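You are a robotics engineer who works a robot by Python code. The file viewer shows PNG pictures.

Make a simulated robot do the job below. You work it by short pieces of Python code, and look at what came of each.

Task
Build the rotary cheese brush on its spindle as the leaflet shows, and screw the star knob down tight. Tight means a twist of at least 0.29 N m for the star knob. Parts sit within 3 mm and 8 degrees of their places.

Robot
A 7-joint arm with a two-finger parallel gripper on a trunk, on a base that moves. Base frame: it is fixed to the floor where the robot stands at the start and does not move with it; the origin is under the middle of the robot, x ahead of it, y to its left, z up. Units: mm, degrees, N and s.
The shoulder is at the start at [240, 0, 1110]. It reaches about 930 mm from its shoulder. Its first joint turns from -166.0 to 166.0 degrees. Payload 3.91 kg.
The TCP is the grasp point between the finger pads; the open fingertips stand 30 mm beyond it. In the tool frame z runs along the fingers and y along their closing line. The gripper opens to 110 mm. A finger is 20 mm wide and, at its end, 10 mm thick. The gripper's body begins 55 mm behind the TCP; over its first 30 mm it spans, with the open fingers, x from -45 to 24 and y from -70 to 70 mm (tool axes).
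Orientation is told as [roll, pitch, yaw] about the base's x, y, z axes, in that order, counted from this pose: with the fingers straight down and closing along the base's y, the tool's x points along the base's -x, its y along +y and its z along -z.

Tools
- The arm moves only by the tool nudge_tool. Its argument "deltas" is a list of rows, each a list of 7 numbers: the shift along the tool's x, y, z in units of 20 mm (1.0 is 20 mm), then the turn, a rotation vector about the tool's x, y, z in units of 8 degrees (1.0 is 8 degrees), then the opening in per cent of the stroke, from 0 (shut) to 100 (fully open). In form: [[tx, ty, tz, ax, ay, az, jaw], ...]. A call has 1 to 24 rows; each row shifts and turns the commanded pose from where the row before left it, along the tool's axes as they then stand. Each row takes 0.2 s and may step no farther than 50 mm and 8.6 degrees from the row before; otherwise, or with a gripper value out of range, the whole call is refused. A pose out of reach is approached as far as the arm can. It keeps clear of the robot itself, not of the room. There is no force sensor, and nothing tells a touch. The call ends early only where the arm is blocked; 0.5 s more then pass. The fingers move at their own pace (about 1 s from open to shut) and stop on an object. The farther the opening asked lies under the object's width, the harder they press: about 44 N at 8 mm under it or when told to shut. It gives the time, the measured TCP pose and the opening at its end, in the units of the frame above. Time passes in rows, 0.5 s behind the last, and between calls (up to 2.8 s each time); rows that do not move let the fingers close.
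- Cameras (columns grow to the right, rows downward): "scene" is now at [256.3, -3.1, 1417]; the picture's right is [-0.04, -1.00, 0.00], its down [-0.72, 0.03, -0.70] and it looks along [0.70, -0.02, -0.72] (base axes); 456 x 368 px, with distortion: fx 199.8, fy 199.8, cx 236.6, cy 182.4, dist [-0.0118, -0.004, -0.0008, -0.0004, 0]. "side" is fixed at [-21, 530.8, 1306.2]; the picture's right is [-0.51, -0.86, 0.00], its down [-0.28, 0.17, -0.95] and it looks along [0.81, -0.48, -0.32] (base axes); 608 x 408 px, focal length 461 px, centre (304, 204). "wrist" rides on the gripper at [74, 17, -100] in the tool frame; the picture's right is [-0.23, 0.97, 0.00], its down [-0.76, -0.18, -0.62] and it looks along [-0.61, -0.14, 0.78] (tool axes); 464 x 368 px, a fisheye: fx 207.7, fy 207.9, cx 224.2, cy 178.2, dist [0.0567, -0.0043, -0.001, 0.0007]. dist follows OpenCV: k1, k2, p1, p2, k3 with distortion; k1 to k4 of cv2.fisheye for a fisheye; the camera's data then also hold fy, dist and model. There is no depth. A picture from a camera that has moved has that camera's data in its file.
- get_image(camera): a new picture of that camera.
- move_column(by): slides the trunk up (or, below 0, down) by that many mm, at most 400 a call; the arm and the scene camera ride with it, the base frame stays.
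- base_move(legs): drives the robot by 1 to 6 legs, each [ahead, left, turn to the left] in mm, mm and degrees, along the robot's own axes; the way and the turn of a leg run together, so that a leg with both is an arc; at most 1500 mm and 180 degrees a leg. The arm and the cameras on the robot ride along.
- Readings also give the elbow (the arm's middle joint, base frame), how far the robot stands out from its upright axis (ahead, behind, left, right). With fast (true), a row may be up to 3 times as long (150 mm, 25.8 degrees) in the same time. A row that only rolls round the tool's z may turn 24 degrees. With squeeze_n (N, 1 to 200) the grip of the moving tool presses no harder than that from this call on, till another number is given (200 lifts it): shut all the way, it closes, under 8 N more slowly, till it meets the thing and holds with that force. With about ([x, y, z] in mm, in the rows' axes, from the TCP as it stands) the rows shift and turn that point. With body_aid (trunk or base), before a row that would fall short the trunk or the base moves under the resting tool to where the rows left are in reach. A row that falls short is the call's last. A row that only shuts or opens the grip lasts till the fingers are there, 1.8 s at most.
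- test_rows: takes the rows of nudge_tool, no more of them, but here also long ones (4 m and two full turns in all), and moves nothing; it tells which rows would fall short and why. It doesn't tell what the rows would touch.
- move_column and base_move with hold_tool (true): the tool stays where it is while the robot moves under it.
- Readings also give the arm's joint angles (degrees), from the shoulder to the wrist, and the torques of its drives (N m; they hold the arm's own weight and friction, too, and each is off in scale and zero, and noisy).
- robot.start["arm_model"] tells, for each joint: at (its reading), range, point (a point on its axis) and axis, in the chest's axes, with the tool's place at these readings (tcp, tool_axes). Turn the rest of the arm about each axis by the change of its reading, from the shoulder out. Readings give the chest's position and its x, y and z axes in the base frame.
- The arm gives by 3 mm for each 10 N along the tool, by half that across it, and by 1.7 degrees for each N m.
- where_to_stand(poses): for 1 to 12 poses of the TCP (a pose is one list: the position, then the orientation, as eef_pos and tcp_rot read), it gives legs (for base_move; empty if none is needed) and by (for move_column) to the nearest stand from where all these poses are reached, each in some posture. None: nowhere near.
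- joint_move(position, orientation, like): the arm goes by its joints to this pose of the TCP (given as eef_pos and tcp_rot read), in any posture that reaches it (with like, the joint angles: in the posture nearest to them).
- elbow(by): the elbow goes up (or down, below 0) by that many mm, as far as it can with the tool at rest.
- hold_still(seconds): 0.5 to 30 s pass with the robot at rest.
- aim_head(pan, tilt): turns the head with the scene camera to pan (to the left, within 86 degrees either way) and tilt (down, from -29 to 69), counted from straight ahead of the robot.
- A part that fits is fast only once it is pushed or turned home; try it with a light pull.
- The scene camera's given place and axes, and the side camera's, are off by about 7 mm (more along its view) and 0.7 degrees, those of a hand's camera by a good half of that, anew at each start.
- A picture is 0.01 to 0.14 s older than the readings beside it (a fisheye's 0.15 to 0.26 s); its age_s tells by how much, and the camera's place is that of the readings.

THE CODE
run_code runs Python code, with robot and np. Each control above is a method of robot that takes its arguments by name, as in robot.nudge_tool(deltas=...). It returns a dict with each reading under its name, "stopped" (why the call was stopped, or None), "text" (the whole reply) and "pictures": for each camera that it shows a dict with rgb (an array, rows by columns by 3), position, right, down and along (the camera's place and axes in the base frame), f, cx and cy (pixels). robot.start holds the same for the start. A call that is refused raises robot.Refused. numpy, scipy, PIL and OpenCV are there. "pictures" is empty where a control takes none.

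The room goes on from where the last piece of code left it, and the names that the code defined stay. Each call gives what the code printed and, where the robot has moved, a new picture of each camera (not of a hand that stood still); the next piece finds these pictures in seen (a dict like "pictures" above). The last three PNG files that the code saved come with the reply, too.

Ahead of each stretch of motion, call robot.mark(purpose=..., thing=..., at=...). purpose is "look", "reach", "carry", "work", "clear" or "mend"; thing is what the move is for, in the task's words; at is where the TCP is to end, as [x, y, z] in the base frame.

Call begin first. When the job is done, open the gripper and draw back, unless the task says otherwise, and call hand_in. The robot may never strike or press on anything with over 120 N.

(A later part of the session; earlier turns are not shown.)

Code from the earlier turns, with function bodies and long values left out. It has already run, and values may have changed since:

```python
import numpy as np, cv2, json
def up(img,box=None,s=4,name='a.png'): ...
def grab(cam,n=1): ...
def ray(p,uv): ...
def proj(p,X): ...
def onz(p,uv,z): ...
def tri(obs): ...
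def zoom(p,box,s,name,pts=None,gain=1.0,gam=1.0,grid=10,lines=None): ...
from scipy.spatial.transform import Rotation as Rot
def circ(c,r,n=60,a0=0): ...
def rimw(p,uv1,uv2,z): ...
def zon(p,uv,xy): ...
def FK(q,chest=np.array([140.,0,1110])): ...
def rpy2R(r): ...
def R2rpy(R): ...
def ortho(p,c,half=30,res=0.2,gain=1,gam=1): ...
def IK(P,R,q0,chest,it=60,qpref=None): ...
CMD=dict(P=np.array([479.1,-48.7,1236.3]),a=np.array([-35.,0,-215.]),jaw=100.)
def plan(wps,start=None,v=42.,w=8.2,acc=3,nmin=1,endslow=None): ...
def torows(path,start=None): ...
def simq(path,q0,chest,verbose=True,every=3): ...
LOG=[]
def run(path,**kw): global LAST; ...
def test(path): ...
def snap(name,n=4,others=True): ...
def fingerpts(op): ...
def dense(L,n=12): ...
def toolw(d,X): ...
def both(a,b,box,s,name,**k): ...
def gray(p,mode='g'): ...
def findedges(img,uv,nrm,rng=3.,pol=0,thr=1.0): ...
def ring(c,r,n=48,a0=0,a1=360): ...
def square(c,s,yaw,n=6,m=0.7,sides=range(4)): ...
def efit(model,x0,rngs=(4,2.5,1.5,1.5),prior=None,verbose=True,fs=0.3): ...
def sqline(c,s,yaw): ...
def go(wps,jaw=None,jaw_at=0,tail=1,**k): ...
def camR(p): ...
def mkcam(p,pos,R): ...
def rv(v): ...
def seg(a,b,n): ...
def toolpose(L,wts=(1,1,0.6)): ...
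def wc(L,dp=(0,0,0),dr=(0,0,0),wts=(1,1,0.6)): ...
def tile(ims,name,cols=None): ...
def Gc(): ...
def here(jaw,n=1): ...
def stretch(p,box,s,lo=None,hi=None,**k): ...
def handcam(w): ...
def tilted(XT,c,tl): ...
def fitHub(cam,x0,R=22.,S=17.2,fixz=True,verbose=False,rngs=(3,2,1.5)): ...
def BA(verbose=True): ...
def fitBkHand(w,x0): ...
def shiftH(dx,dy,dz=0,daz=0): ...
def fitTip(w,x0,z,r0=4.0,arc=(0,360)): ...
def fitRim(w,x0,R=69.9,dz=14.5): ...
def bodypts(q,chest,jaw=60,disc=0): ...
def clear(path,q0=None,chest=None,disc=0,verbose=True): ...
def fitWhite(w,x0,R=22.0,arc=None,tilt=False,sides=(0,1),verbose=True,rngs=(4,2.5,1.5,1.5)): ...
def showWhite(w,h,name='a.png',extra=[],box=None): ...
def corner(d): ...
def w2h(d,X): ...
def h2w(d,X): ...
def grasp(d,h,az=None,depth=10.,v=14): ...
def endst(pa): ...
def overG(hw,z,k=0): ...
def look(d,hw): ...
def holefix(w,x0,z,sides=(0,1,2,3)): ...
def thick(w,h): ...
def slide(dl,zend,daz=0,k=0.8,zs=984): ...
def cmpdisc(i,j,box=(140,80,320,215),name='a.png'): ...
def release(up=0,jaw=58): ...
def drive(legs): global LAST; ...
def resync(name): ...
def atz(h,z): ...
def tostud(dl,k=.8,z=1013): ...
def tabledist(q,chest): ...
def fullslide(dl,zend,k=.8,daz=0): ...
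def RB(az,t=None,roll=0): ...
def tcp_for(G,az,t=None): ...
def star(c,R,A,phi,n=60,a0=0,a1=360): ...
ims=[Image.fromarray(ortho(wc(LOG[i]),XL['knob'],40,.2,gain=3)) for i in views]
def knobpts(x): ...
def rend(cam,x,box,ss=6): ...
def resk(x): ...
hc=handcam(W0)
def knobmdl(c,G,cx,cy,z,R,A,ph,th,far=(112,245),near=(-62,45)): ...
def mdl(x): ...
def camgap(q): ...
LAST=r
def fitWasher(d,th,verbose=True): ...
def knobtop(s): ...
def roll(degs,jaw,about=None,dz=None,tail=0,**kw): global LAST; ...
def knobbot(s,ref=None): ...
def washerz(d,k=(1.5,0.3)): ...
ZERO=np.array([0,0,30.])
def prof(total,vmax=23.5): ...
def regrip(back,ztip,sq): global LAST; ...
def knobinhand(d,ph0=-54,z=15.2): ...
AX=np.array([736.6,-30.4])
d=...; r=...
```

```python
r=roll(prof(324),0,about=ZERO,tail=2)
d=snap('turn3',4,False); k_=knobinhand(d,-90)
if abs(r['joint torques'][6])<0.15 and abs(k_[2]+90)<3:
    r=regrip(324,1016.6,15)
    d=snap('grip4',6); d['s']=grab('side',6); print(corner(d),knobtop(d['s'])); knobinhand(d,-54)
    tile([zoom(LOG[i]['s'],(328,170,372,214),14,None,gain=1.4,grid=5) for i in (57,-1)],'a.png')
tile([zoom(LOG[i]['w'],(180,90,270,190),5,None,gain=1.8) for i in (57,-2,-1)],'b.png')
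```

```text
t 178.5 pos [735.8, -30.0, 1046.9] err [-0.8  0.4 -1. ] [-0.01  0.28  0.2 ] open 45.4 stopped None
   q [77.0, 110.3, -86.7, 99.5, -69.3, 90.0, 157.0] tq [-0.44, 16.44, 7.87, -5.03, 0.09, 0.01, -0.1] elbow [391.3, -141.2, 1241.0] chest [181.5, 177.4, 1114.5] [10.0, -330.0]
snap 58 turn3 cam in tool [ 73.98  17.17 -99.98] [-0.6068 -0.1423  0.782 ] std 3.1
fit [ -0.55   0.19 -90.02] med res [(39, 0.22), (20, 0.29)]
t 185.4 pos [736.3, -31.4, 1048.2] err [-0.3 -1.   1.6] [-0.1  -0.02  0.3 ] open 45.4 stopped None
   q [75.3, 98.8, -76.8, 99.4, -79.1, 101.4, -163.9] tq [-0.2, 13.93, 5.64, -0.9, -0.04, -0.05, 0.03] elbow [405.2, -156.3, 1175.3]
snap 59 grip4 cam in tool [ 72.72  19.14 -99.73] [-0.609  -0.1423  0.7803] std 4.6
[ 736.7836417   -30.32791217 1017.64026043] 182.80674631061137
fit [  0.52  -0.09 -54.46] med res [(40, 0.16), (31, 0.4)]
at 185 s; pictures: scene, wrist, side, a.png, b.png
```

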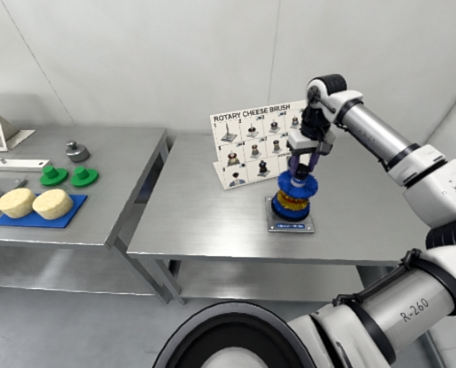

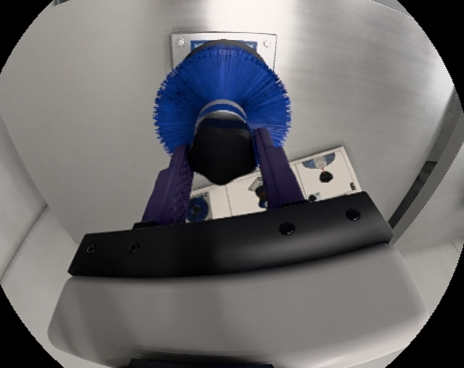

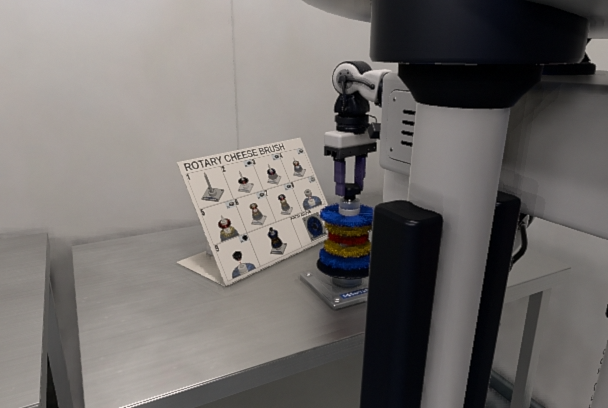

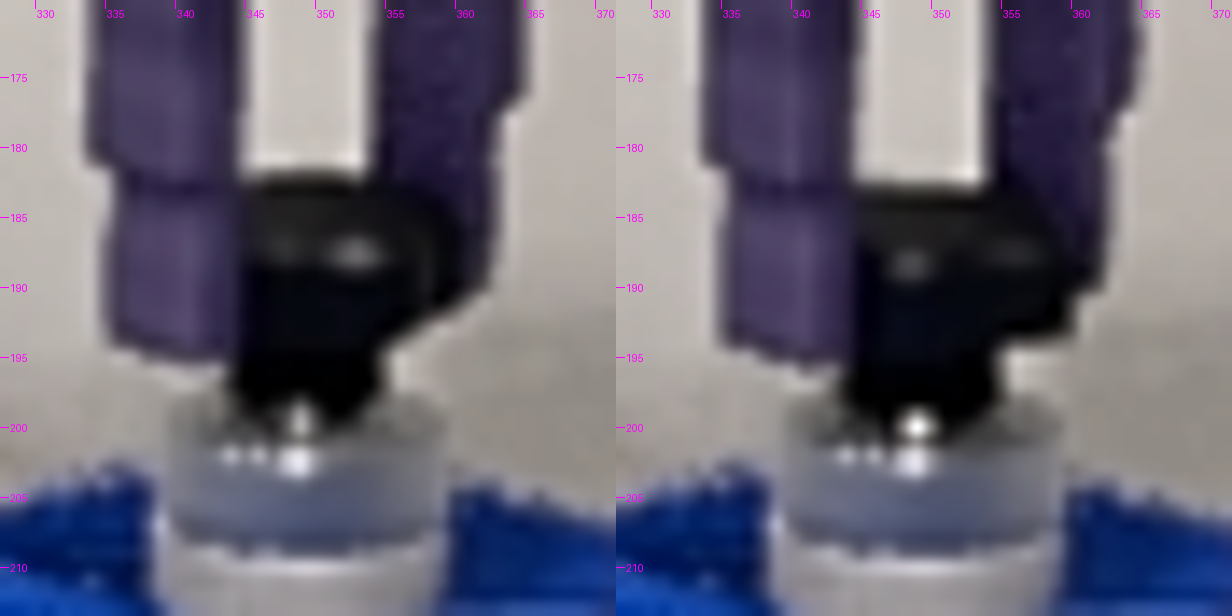

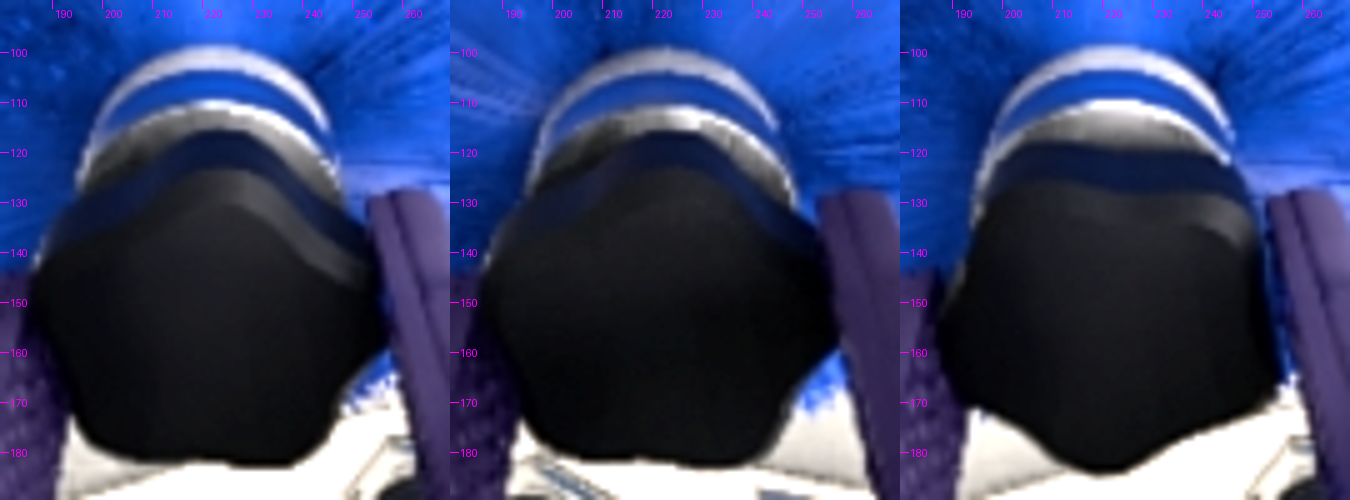

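```python
def part(deg,ph):
    r=roll(prof(deg),0,about=ZERO,tail=2); d=snap('turn',4,False); k_=knobinhand(d,ph)
    return abs(r['joint torques'][6])<0.17 and abs(k_[2]-ph)<2.5
free=part(184,-54)
if free: free=part(140,-54)
if free:
    r=regrip(324,1015.2,15)
    d=snap('grip5',6); d['s']=grab('side',6); print(corner(d),knobtop(d['s'])); knobinhand(d,-90)
    tile([zoom(LOG[i]['s'],(328,170,372,214),14,None,gain=1.4,grid=5) for i in (59,-1)],'a.png')
tile([zoom(LOG[i]['w'],(180,90,270,190),5,None,gain=1.8) for i in (59,-2,-1)],'b.png')
```

```text
t 187.9 pos [734.8, -31.3, 1047.4] err [-1.8 -0.9  0.8] [ 0.16  0.42 -0.2 ] open 45.4 stopped None
   q [77.1, 111.0, -87.6, 99.6, -68.6, 89.2, 17.0] tq [-2.25, 13.72, 6.27, -3.72, -0.01, -0.87, 0.11] elbow [391.9, -141.2, 1249.9] chest [181.0, 177.5, 1116.3] [50.0, -190.0]
snap 60 turn cam in tool [ 73.21  16.21 -99.57] [-0.6051 -0.141   0.7835] std 2.1
fit [  0.14   0.1  -54.66] med res [(37, 0.12), (22, 0.53)]
t 190.0 pos [735.5, -31.1, 1046.6] err [-1.1 -0.7  0. ] [ 0.14  0.29 -0.  ] open 45.4 stopped None
   q [77.1, 112.7, -88.7, 99.4, -67.2, 87.7, 156.2] tq [-0.18, 14.58, 6.25, -3.4, 0.1, -0.11, 0.02] elbow [393.6, -136.6, 1254.1] chest [181.8, 178.5, 1115.2] [10.0, -330.0]
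snap 61 turn cam in tool [  72.16   17.34 -100.88] [-0.6067 -0.1428  0.782 ] std 4.3
fit [  0.18   0.14 -53.58] med res [(39, 0.12), (26, 0.31)]
t 196.2 pos [736.4, -31.1, 1045.3] err [-0.2 -0.7  0.1] [-0.02  0.1  -0.  ] open 45.4 stopped None
   q [75.6, 99.5, -78.2, 99.6, -78.4, 99.9, -164.0] tq [-0.55, 14.98, 6.45, -1.84, 0.13, 0.03, -0.04] elbow [402.1, -155.9, 1181.3]
snap 62 grip5 cam in tool [ 73.72  17.13 -99.07] [-0.6067 -0.1397  0.7825] std 8.4
[ 736.50153057  -30.81018964 1014.80649129] 183.08087487283825
fit [ -0.86   0.15 -88.91] med res [(37, 0.43), (27, 0.22)]
at 196 s; pictures: scene, wrist, side, a.png, b.png
```

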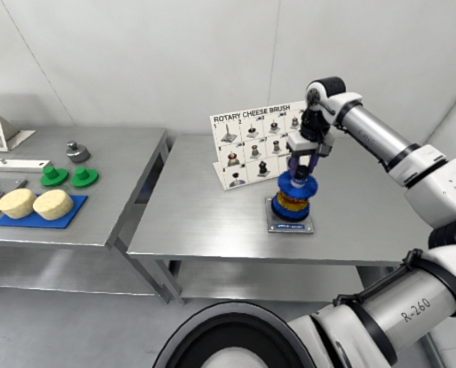

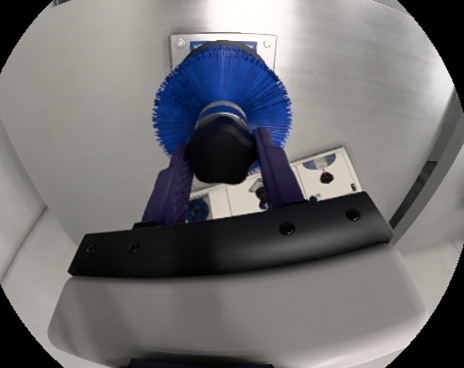

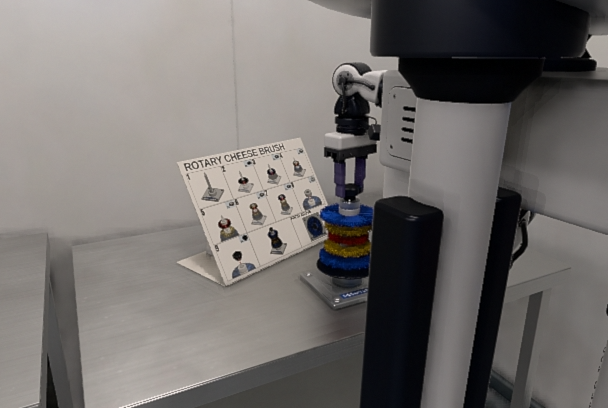

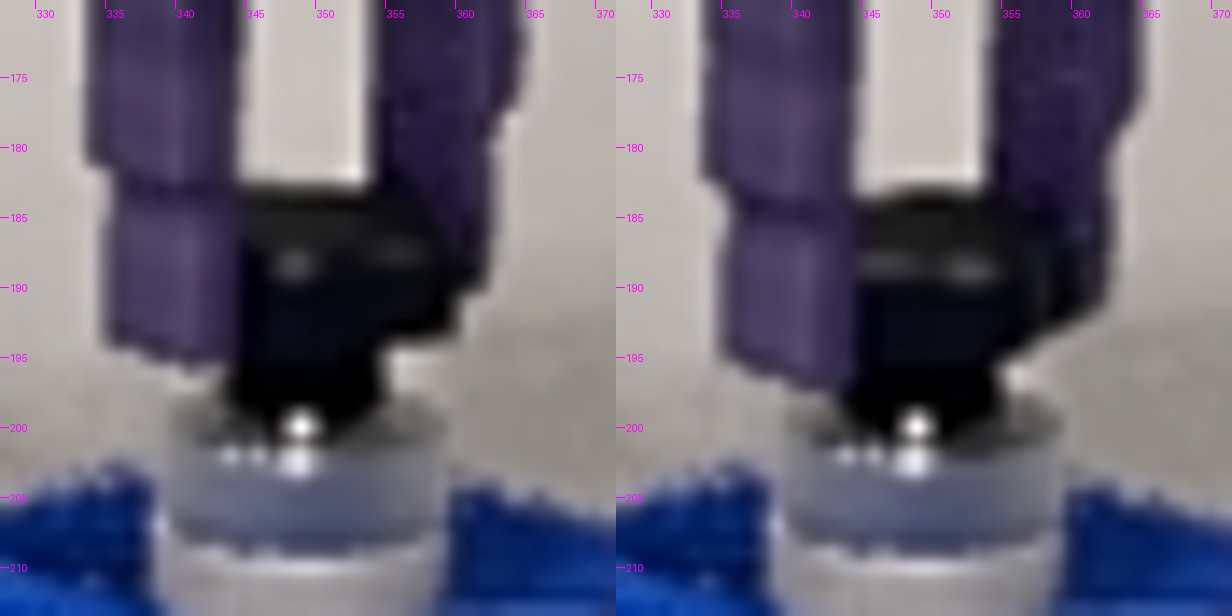

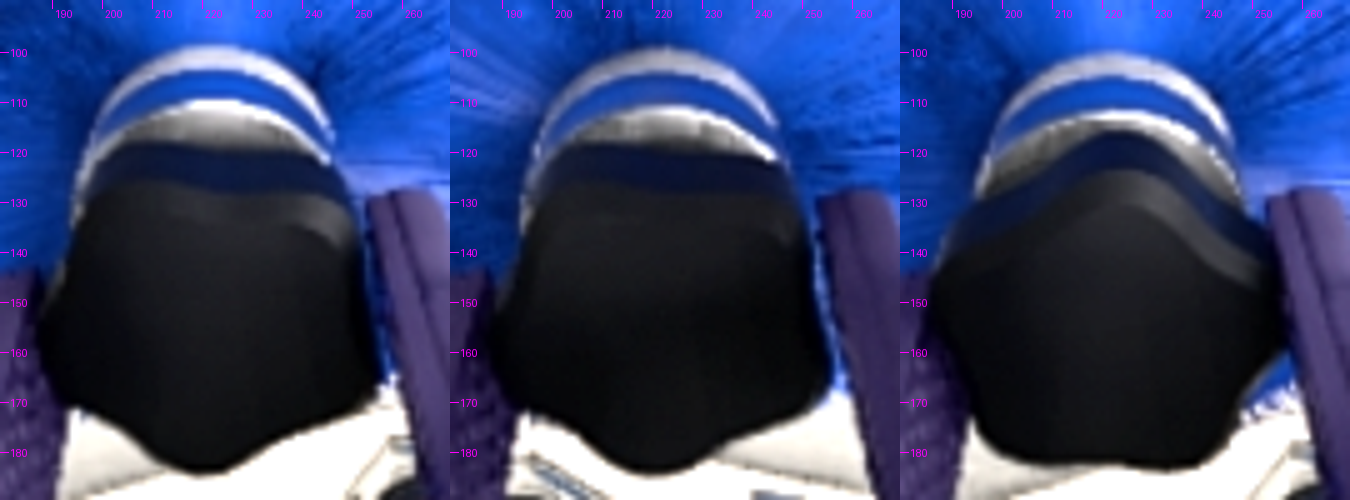

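```python
free=True; done=0
for deg in (108,108,108):
    free=part(deg,-89.5); done+=deg
    if not free: break
print(free,done)
tile([zoom(LOG[i]['w'],(180,90,270,190),5,None,gain=1.8) for i in (62,-1)],'b.png')
s_=grab('side',6); tile([zoom(x,(328,170,372,214),14,None,gain=1.4,grid=5) for x in (LOG[62]['s'],s_)],'a.png')
```

```text
t 197.9 pos [735.1, -32.6, 1044.9] err [-1.5 -2.2 -0.3] [ 0.1  -0.01 -0.1 ] open 45.4 stopped None
   q [77.2, 108.4, -85.4, 99.8, -71.0, 91.1, -58.2] tq [-2.04, 15.34, 7.62, -3.17, 0.27, -0.65, 0.05] elbow [393.1, -147.7, 1229.6] chest [182.9, 179.0, 1115.7] [70.0, -110.0]
snap 63 turn cam in tool [  75.43   18.48 -100.17] [-0.6069 -0.143   0.7818] std 4.7
fit [ -0.95   0.71 -89.78] med res [(38, 0.19), (25, 0.17)]
t 199.6 pos [735.8, -30.4, 1044.5] err [-0.8  0.  -0.7] [ 0.13  0.27 -0.2 ] open 45.4 stopped None
   q [77.2, 110.4, -87.2, 99.9, -69.3, 89.3, 49.3] tq [-2.1, 14.95, 7.87, -4.19, -0.03, -0.94, 0.04] elbow [392.9, -142.4, 1242.1] chest [182.2, 177.1, 1116.5] [50.0, -220.0]
snap 64 turn cam in tool [  72.39   16.83 -101.38] [-0.6057 -0.1419  0.7829] std 3.2
fit [ -1.23   0.02 -90.57] med res [(40, 0.16), (12, 0.43)]
t 201.9 pos [736.5, -30.2, 1044.1] err [-0.1  0.2 -1.1] [-0.01  0.28  0.2 ] open 45.4 stopped None
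   q [77.2, 111.8, -88.4, 99.8, -68.2, 88.1, 156.4] tq [-0.04, 17.72, 9.26, -6.26, -0.09, -0.08, -0.09] elbow [392.2, -138.3, 1249.4] chest [182.4, 176.9, 1116.3] [10.0, -330.0]
snap 65 turn cam in tool [  72.58   16.29 -100.59] [-0.6074 -0.1418  0.7816] std 4.5
fit [ -0.88   0.14 -88.87] med res [(40, 0.22), (23, 0.32)]
True 324
at 202 s; pictures: scene, wrist, side, b.png, a.png
```

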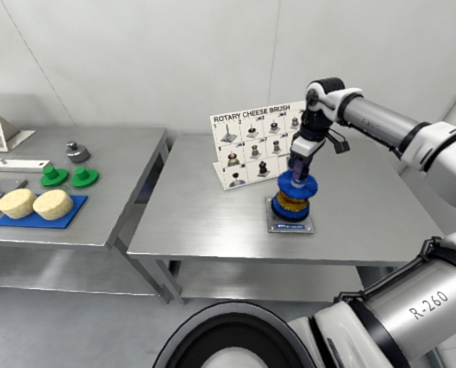

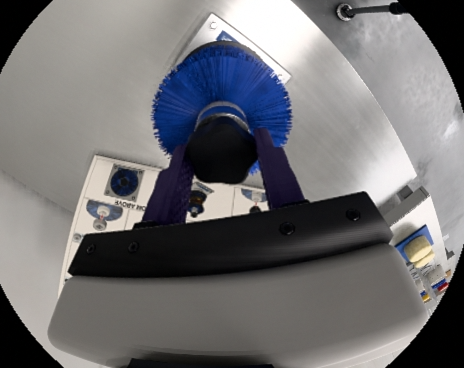

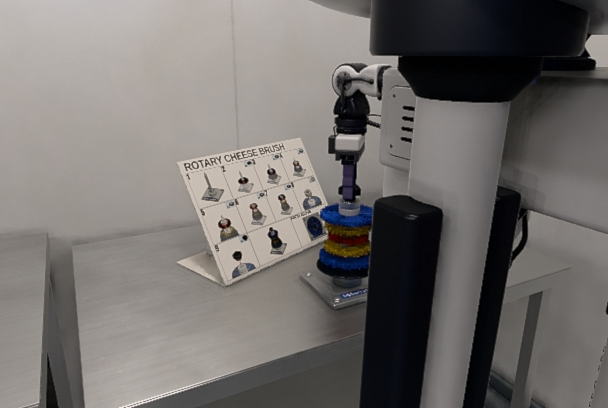

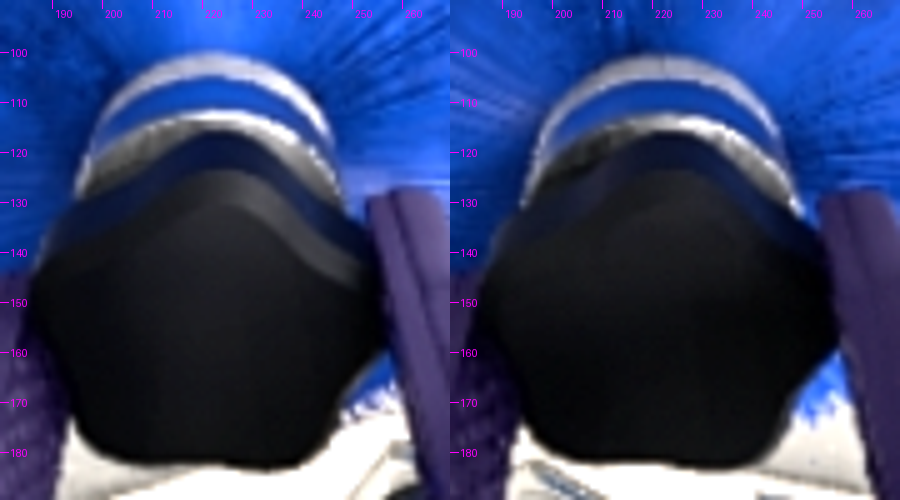

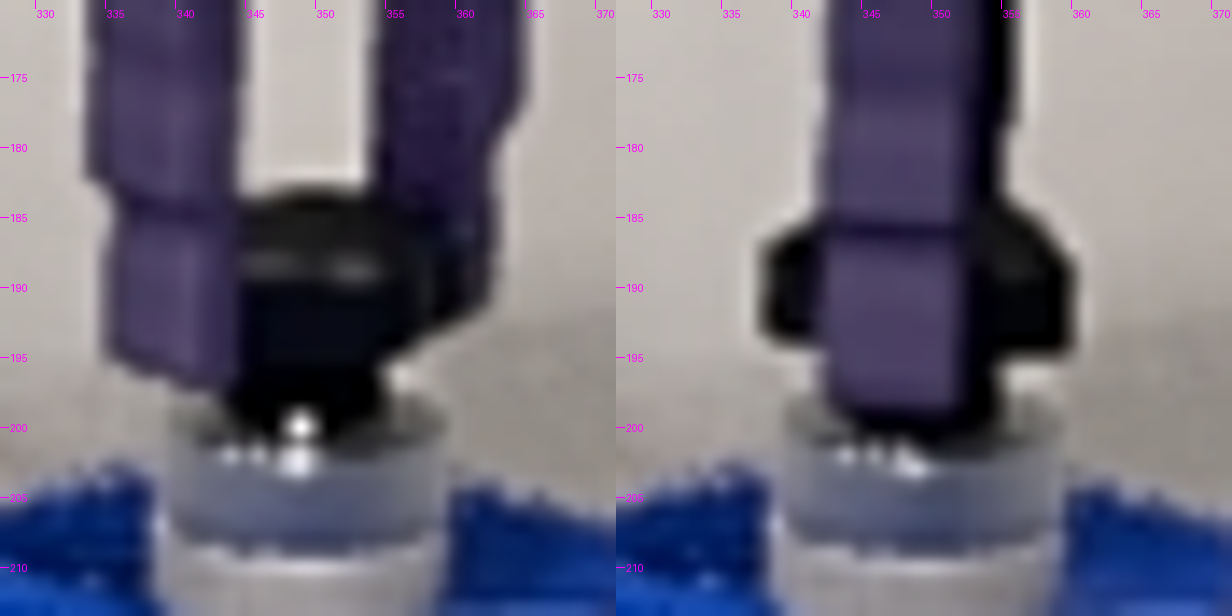

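```python
import inspect
robot.mark(purpose='work',thing='star knob',at=[736.6,-30.4,1043.8])
regrip(324,1013.8,15)
d=snap('regrip',4,False); k_=knobinhand(d,-54); print(k_)
ph=k_[2]
```

```text
t 208.3 pos [736.8, -31.8, 1046.6] err [ 0.2 -1.4  2.8] [ 0.03  0.41 -0.  ] open 45.4 stopped None
   q [75.5, 99.6, -78.1, 99.6, -78.3, 100.2, -163.8] tq [-1.49, 14.9, 6.58, -0.61, 0.49, -0.11, -0.02] elbow [405.6, -154.6, 1181.0]
snap 66 regrip cam in tool [  73.48   18.8  -100.56] [-0.6096 -0.1415  0.78  ] std 4.2
fit [  0.22  -0.13 -55.91] med res [(39, 0.34), (31, 0.31)]
[  0.21847784  -0.13317522 -55.90504542]
at 208 s; pictures: scene, wrist, side
```

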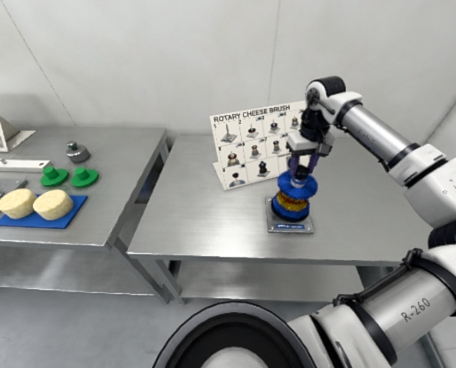

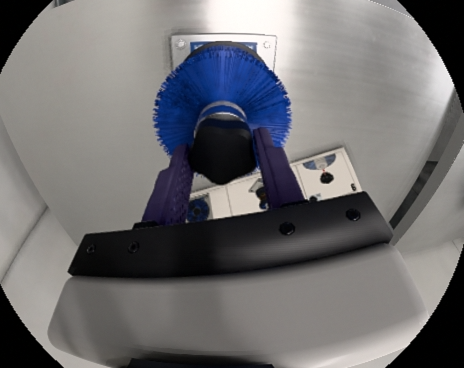

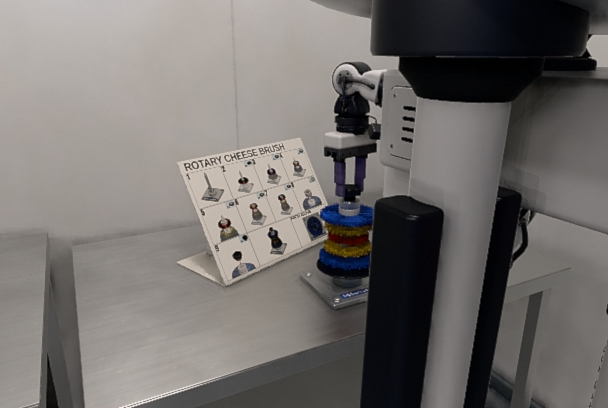

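```python
tot=0
for dg in (81,81,81,81):
    ok=part(dg,ph); tot+=dg
    print('turned',tot,ok)
    if not ok: break
```

```text
t 210.0 pos [736.5, -32.3, 1046.3] err [-0.1 -1.9  2.5] [0.03 0.22 0.  ] open 45.4 stopped None
   q [76.7, 105.1, -82.7, 99.7, -73.8, 94.6, -84.4] tq [-1.16, 14.78, 6.51, -2.34, 0.22, -0.13, -0.08] elbow [398.1, -146.7, 1214.6] chest [181.9, 177.0, 1116.2] [100.0, -90.0]
snap 67 turn cam in tool [  75.52   17.34 -100.13] [-0.6059 -0.1412  0.7828] std 6.5
fit [  0.59  -0.41 -54.86] med res [(39, 0.13), (25, 0.55)]
turned 81 True
t 211.4 pos [736.4, -31.1, 1045.5] err [-0.2 -0.7  1.7] [0.03 0.36 0.4 ] open 45.4 stopped None
   q [77.1, 110.9, -87.4, 99.6, -68.9, 89.3, -5.5] tq [-1.29, 14.75, 6.57, -4.61, -0.05, -0.43, 0.22] elbow [390.0, -146.0, 1248.4] chest [182.7, 178.2, 1115.6] [50.0, -170.0]
snap 68 turn cam in tool [  72.63   16.36 -100.44] [-0.6066 -0.1431  0.7821] std 3.1
fit [  0.53  -0.03 -53.84] med res [(40, 0.05), (26, 0.9)]
turned 162 False
at 211 s; pictures: scene, wrist, side
```

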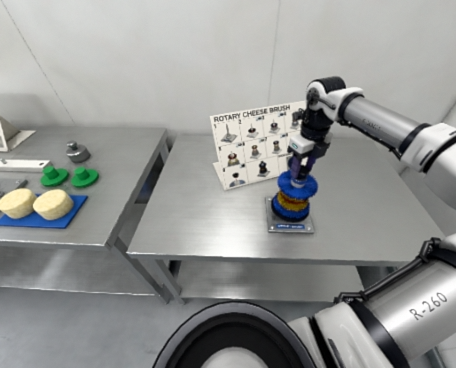

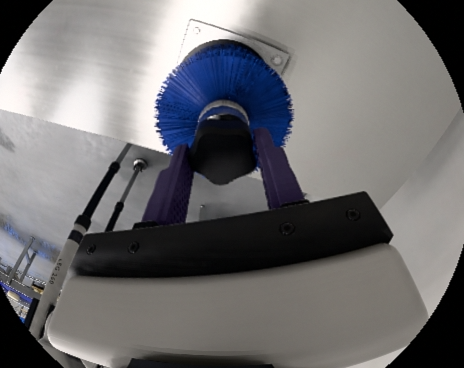

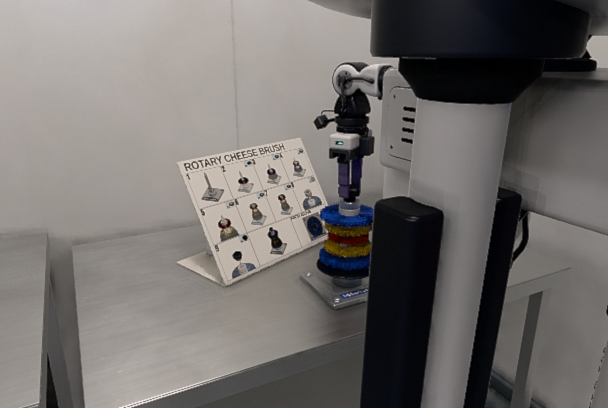

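```python
r=roll([7.5,7.5],0,about=ZERO,tail=2)
d=snap('tight',4,False); k_=knobinhand(d,-54)
```

```text
t 212.4 pos [736.4, -31.0, 1045.4] err [-0.2 -0.6  1.6] [0.03 0.31 0.4 ] open 45.4 stopped None
   q [77.1, 109.2, -85.9, 99.6, -70.3, 90.9, 10.1] tq [-1.27, 14.78, 6.51, -4.22, -0.09, -0.43, 0.2] elbow [392.4, -143.0, 1235.9] chest [181.7, 179.0, 1114.5] [70.0, -180.0]
snap 69 tight cam in tool [  73.01   16.93 -101.11] [-0.6056 -0.1415  0.783 ] std 3.1
fit [  0.3    0.23 -51.75] med res [(36, 0.22), (27, 0.53)]
at 212 s; pictures: scene, wrist, side
```

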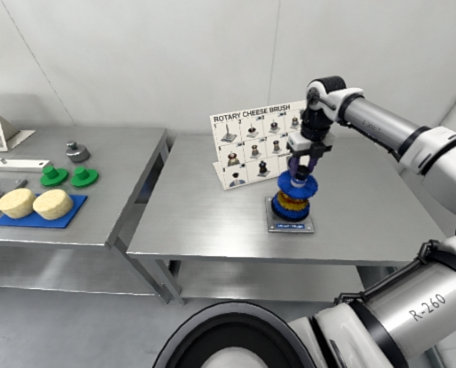

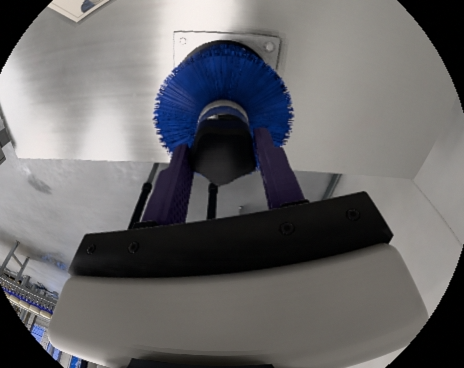

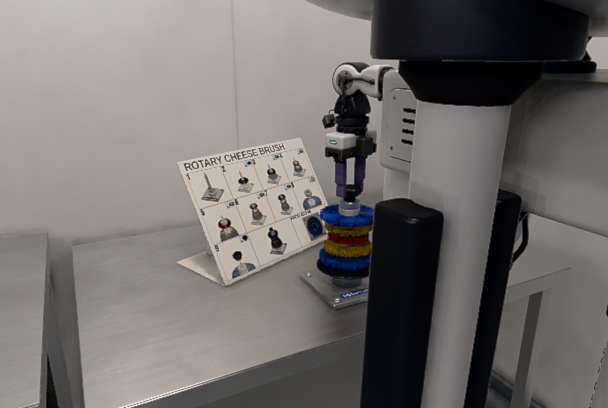

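```python
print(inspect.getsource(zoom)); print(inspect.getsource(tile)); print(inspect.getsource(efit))
ims=[zoom(LOG[i]['w'],(170,90,280,200),5,'z%d'%i,gain=2.2) for i in (66,67,68,69)]
tile(ims,'cmp')
for ph0 in (-75,-65,-54,-45,-37,-30):
    knobinhand(LOG[69],ph0)
```

```text
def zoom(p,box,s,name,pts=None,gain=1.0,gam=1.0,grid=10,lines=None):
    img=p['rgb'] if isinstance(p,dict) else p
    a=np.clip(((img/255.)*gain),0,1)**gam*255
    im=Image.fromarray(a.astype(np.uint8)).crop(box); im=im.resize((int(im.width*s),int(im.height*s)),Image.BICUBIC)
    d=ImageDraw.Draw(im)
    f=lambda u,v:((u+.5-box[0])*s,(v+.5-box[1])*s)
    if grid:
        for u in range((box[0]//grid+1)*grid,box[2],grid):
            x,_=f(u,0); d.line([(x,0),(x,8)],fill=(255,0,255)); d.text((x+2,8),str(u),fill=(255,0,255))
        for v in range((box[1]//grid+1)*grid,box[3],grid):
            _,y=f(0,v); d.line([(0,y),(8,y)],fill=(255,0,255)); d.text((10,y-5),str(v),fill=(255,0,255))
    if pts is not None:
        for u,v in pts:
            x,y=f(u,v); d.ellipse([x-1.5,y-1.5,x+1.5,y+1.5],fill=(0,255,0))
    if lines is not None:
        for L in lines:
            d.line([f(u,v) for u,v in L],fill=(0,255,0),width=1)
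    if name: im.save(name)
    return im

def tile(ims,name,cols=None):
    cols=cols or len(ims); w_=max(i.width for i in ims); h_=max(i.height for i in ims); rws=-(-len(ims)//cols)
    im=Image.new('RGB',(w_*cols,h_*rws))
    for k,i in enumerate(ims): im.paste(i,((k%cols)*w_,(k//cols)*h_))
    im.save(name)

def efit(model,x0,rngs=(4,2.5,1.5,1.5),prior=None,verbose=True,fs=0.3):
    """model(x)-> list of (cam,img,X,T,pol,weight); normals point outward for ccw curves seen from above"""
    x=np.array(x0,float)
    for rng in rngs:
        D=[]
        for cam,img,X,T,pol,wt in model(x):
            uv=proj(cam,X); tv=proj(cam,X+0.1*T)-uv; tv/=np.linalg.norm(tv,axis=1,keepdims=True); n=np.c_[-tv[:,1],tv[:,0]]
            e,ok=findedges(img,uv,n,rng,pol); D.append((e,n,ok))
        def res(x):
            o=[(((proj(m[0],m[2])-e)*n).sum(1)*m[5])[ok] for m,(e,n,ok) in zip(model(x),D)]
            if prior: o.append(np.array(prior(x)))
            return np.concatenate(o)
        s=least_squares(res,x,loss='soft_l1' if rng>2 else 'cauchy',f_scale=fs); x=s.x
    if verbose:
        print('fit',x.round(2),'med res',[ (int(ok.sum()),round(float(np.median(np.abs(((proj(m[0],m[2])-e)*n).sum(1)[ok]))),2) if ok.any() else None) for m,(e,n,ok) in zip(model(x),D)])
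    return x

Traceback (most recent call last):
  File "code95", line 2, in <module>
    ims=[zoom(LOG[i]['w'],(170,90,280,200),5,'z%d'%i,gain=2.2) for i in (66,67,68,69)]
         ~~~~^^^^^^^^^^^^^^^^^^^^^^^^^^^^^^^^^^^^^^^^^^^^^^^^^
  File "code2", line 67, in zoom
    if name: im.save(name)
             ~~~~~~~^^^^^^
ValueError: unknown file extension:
at 212 s; pictures: none, as the robot has not moved
```

```python
ims=[zoom(LOG[i]['w'],(170,90,280,200),5,None,gain=1.6,gam=0.7) for i in (66,67,68,69)]
tile(ims,'cmp.png',2)
for ph0 in (-75,-65,-54,-45,-37,-30):
    knobinhand(LOG[69],ph0)
```

```text
fit [  0.29   0.2  -51.96] med res [(36, 0.2), (29, 0.68)]
fit [  0.29   0.2  -51.98] med res [(36, 0.21), (29, 0.69)]
fit [  0.3    0.23 -51.75] med res [(36, 0.22), (27, 0.53)]
fit [  0.29   0.23 -51.77] med res [(36, 0.22), (27, 0.54)]
fit [  0.3    0.24 -51.66] med res [(36, 0.22), (26, 0.5)]
fit [  1.37   0.75 -43.14] med res [(24, 0.4), (19, 0.2)]
at 212 s; pictures: cmp.png
```

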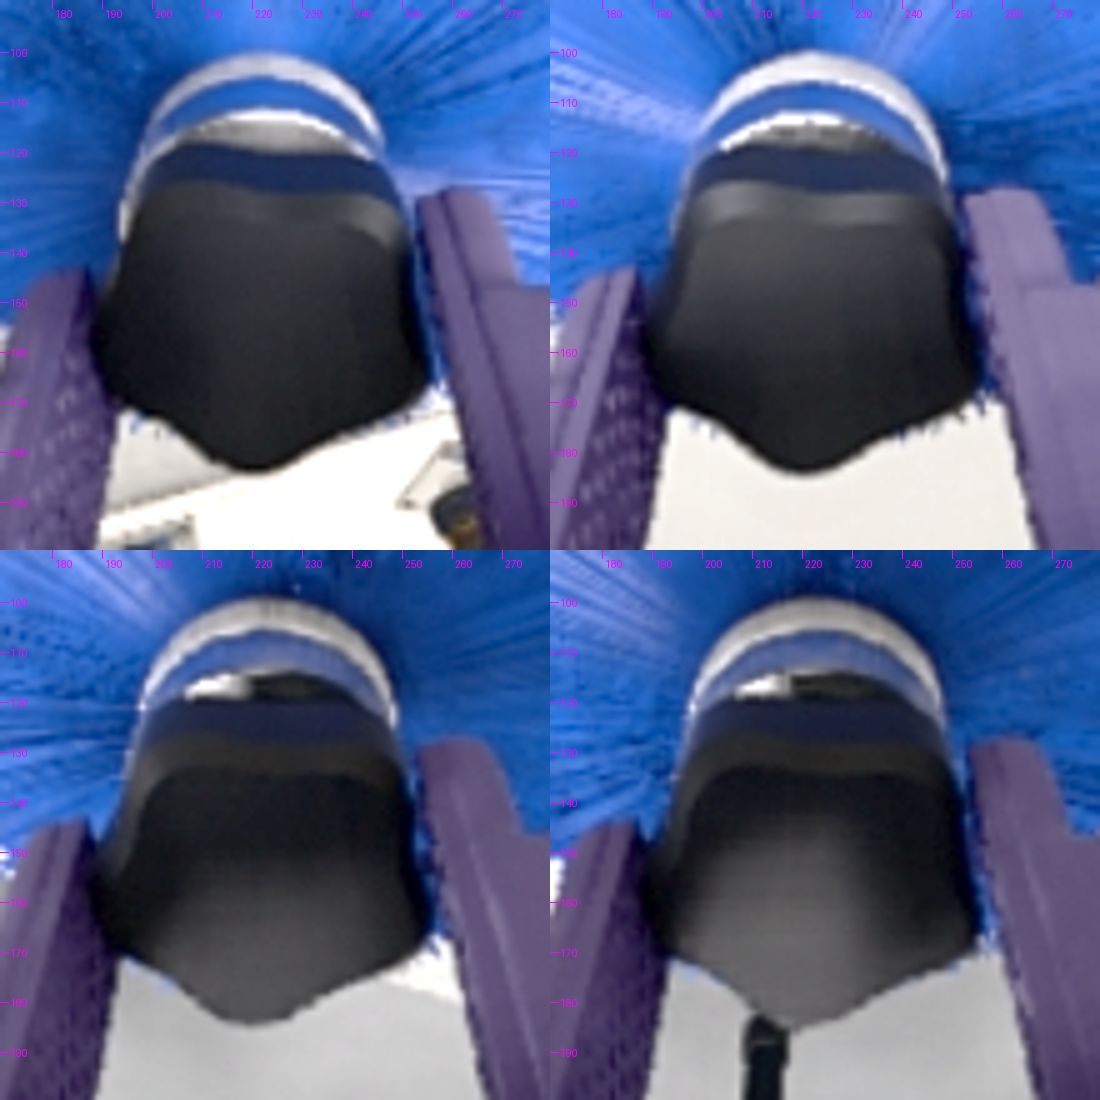

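```python
r=roll([0,6,8,6],0,about=ZERO,tail=2,squeeze_n=28)
d=snap('tight',4,False); k_=knobinhand(d,-52)
```

```text
t 213.6 pos [736.4, -30.9, 1045.3] err [-0.2 -0.5  1.5] [ 0.14  0.29 -0.  ] open 45.2 stopped None
   q [77.2, 111.3, -87.6, 99.6, -68.4, 88.9, 29.6] tq [-1.76, 14.73, 6.6, -3.81, 0.21, -0.49, 0.33] elbow [390.1, -141.8, 1246.7] chest [181.7, 178.8, 1114.5] [50.0, -200.0]
snap 70 tight cam in tool [  73.07   17.49 -101.31] [-0.6074 -0.1413  0.7817] std 5.5
fit [  0.24   0.09 -52.85] med res [(35, 0.17), (27, 0.68)]
at 214 s; pictures: scene, wrist, side
```

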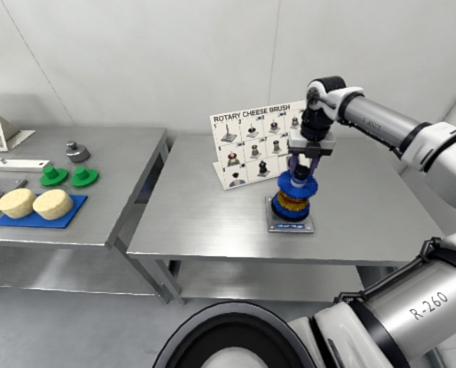

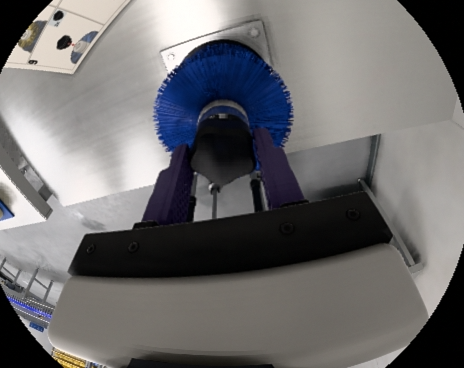

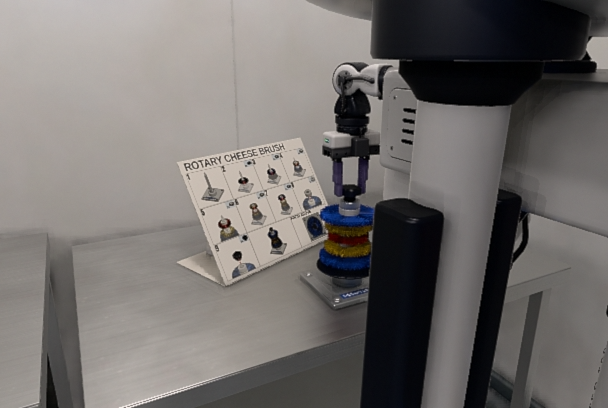

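```python
r=roll([7.5,10,7.5],0,about=ZERO,tail=2)
d=snap('tight',4,False); k_=knobinhand(d,-52)
```

```text
t 214.8 pos [736.4, -30.8, 1045.3] err [-0.2 -0.4  1.5] [0.24 0.2  0.5 ] open 45.2 stopped None
   q [77.2, 110.3, -87.1, 99.7, -69.2, 89.4, 54.5] tq [-1.45, 15.03, 6.53, -3.85, -0.08, -0.49, 0.35] elbow [390.5, -144.0, 1244.0] chest [182.4, 178.5, 1115.9] [50.0, -230.0]
snap 71 tight cam in tool [  73.6    16.67 -101.32] [-0.6073 -0.1393  0.7822] std 2.9
fit [  0.52  -0.25 -54.47] med res [(40, 0.11), (28, 0.45)]
at 215 s; pictures: scene, wrist, side
```

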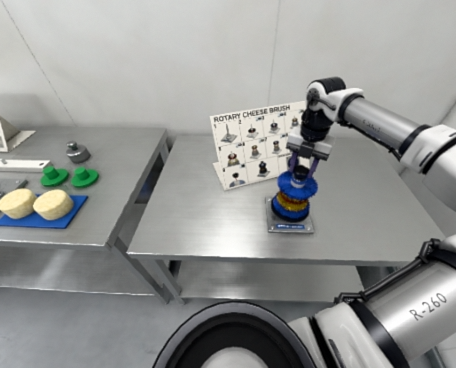

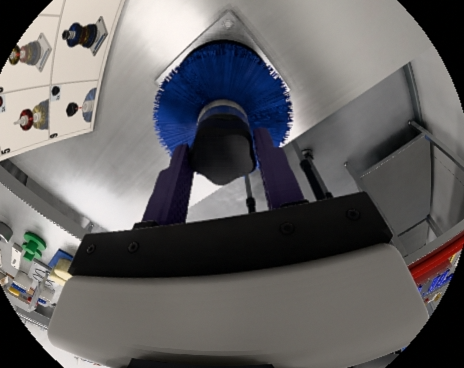

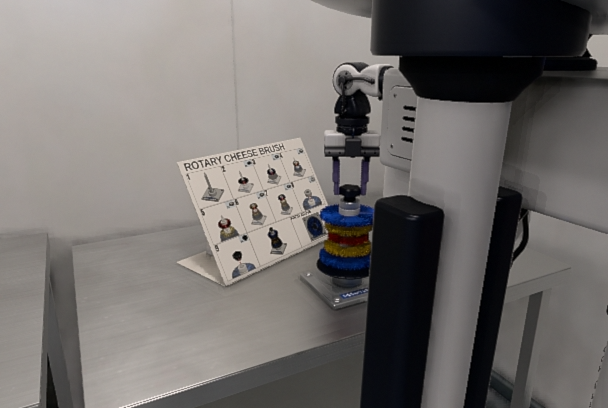

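```python
r=roll([8,12,12,8],0,about=ZERO,tail=2)
d=snap('tight',4,False); k_=knobinhand(d,-53)
```

```text
t 216.6 pos [736.5, -30.6, 1045.1] err [-0.1 -0.2  1.3] [0.  0.  0.4] open 45.2 stopped None
   q [77.2, 109.4, -86.2, 99.9, -70.2, 90.3, 95.0] tq [-1.35, 14.41, 6.73, -4.44, -0.46, -0.58, 0.3] elbow [394.0, -147.2, 1239.0] chest [182.6, 178.5, 1115.4] [60.0, -270.0]
snap 72 tight cam in tool [  74.23   17.95 -101.1 ] [-0.6065 -0.1402  0.7827] std 3.1
fit [  0.37  -0.22 -54.56] med res [(40, 0.17), (27, 0.64)]
at 217 s; pictures: scene, wrist, side
```

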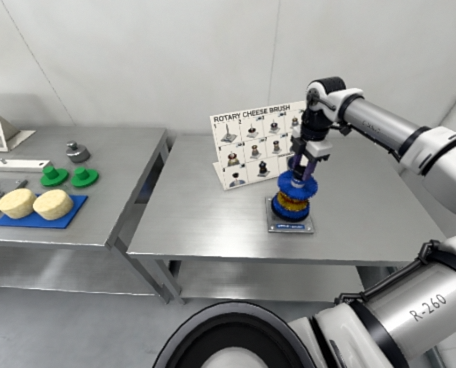

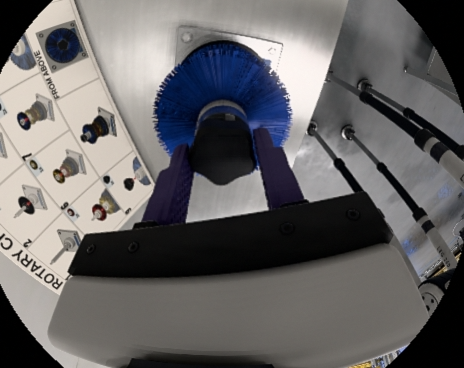

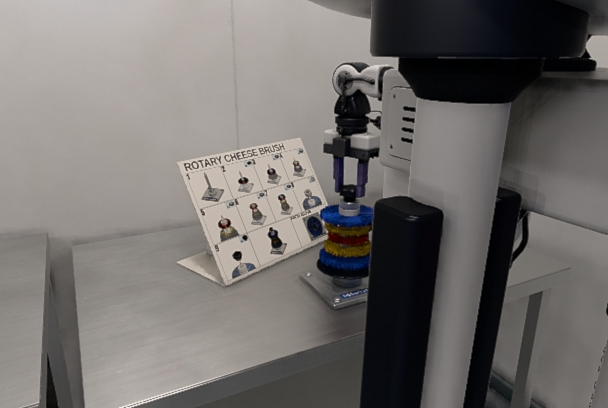

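```python
s=grab('side',6); c=grab('scene',6)
idx=[i for i,l in enumerate(LOG) if 's' in l]
print(idx[-5:],[LOG[i]['name'] for i in idx[-5:]])
o=LOG[idx[-1]]
tile([zoom(o['s'],(295,165,385,315),5,None,gain=1.5,gam=.8),zoom(s,(295,165,385,315),5,None,gain=1.5,gam=.8)],'cmp.png')
tile([zoom(o['c'],(255,150,335,245),6,None),zoom(c,(255,150,335,245),6,None)],'cmp2.png')
print([(i,LOG[i]['name'],LOG[i]['tq'][6],LOG[i]['q'][6]) for i in range(50,len(LOG))])
```

```text
[54, 55, 57, 59, 62] ['turn1b', 'grip2', 'grip3', 'grip4', 'grip5']
[(50, 'onKn', 0.02, -153.9), (51, 'onKn2', -0.01, -153.8), (52, 'onKn3', 0.01, -153.8), (53, 'turn1a', 0.04, -11.7), (54, 'turn1b', 0.04, 133.3), (55, 'grip2', 0.02, -152.4), (56, 'turn2', 0.07, 156.8), (57, 'grip3', 0.02, -163.9), (58, 'turn3', -0.1, 157.0), (59, 'grip4', 0.03, -163.9), (60, 'turn', 0.11, 17.0), (61, 'turn', 0.02, 156.2), (62, 'grip5', -0.04, -164.0), (63, 'turn', 0.05, -58.2), (64, 'turn', 0.04, 49.3), (65, 'turn', -0.09, 156.4), (66, 'regrip', -0.02, -163.8), (67, 'turn', -0.08, -84.4), (68, 'turn', 0.22, -5.5), (69, 'tight', 0.2, 10.1), (70, 'tight', 0.33, 29.6), (71, 'tight', 0.35, 54.5), (72, 'tight', 0.3, 95.0)]
at 217 s; pictures: cmp.png, cmp2.png
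```

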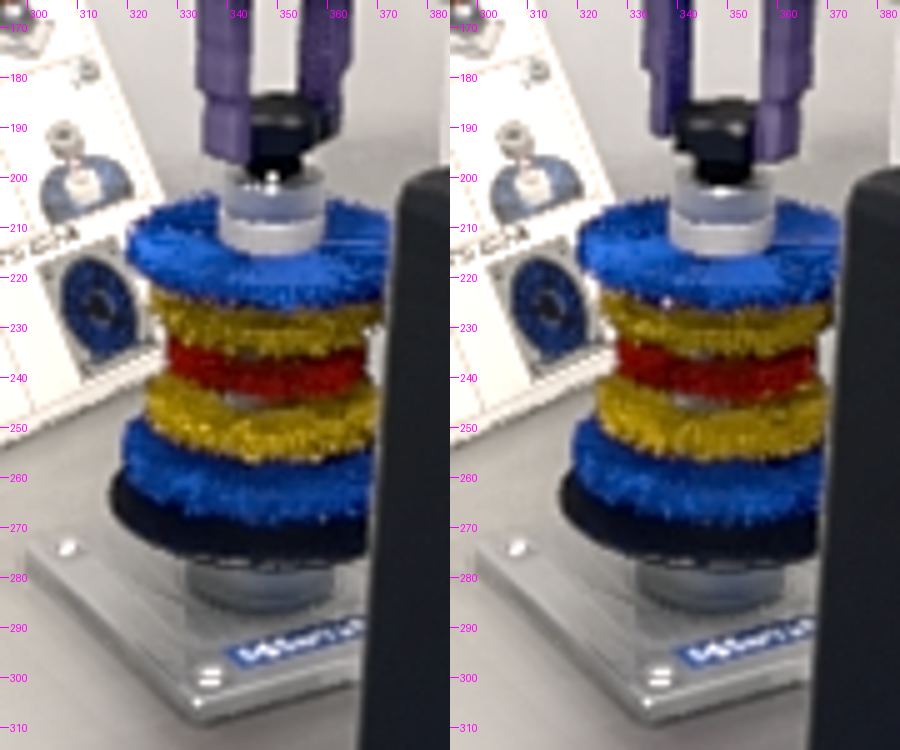

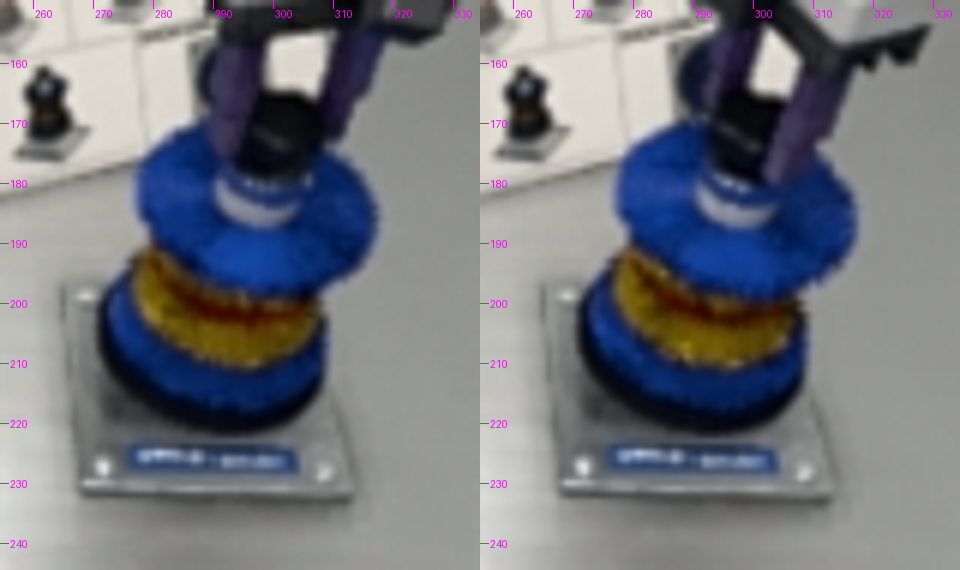

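```python
ims=[zoom(LOG[i]['w'],(145,30,300,190),3.6,None,gain=1.4,gam=0.8) for i in (67,68,69,70,71,72)]
tile(ims,'cmp.png',3)
```

```text
at 217 s; pictures: cmp.png
```

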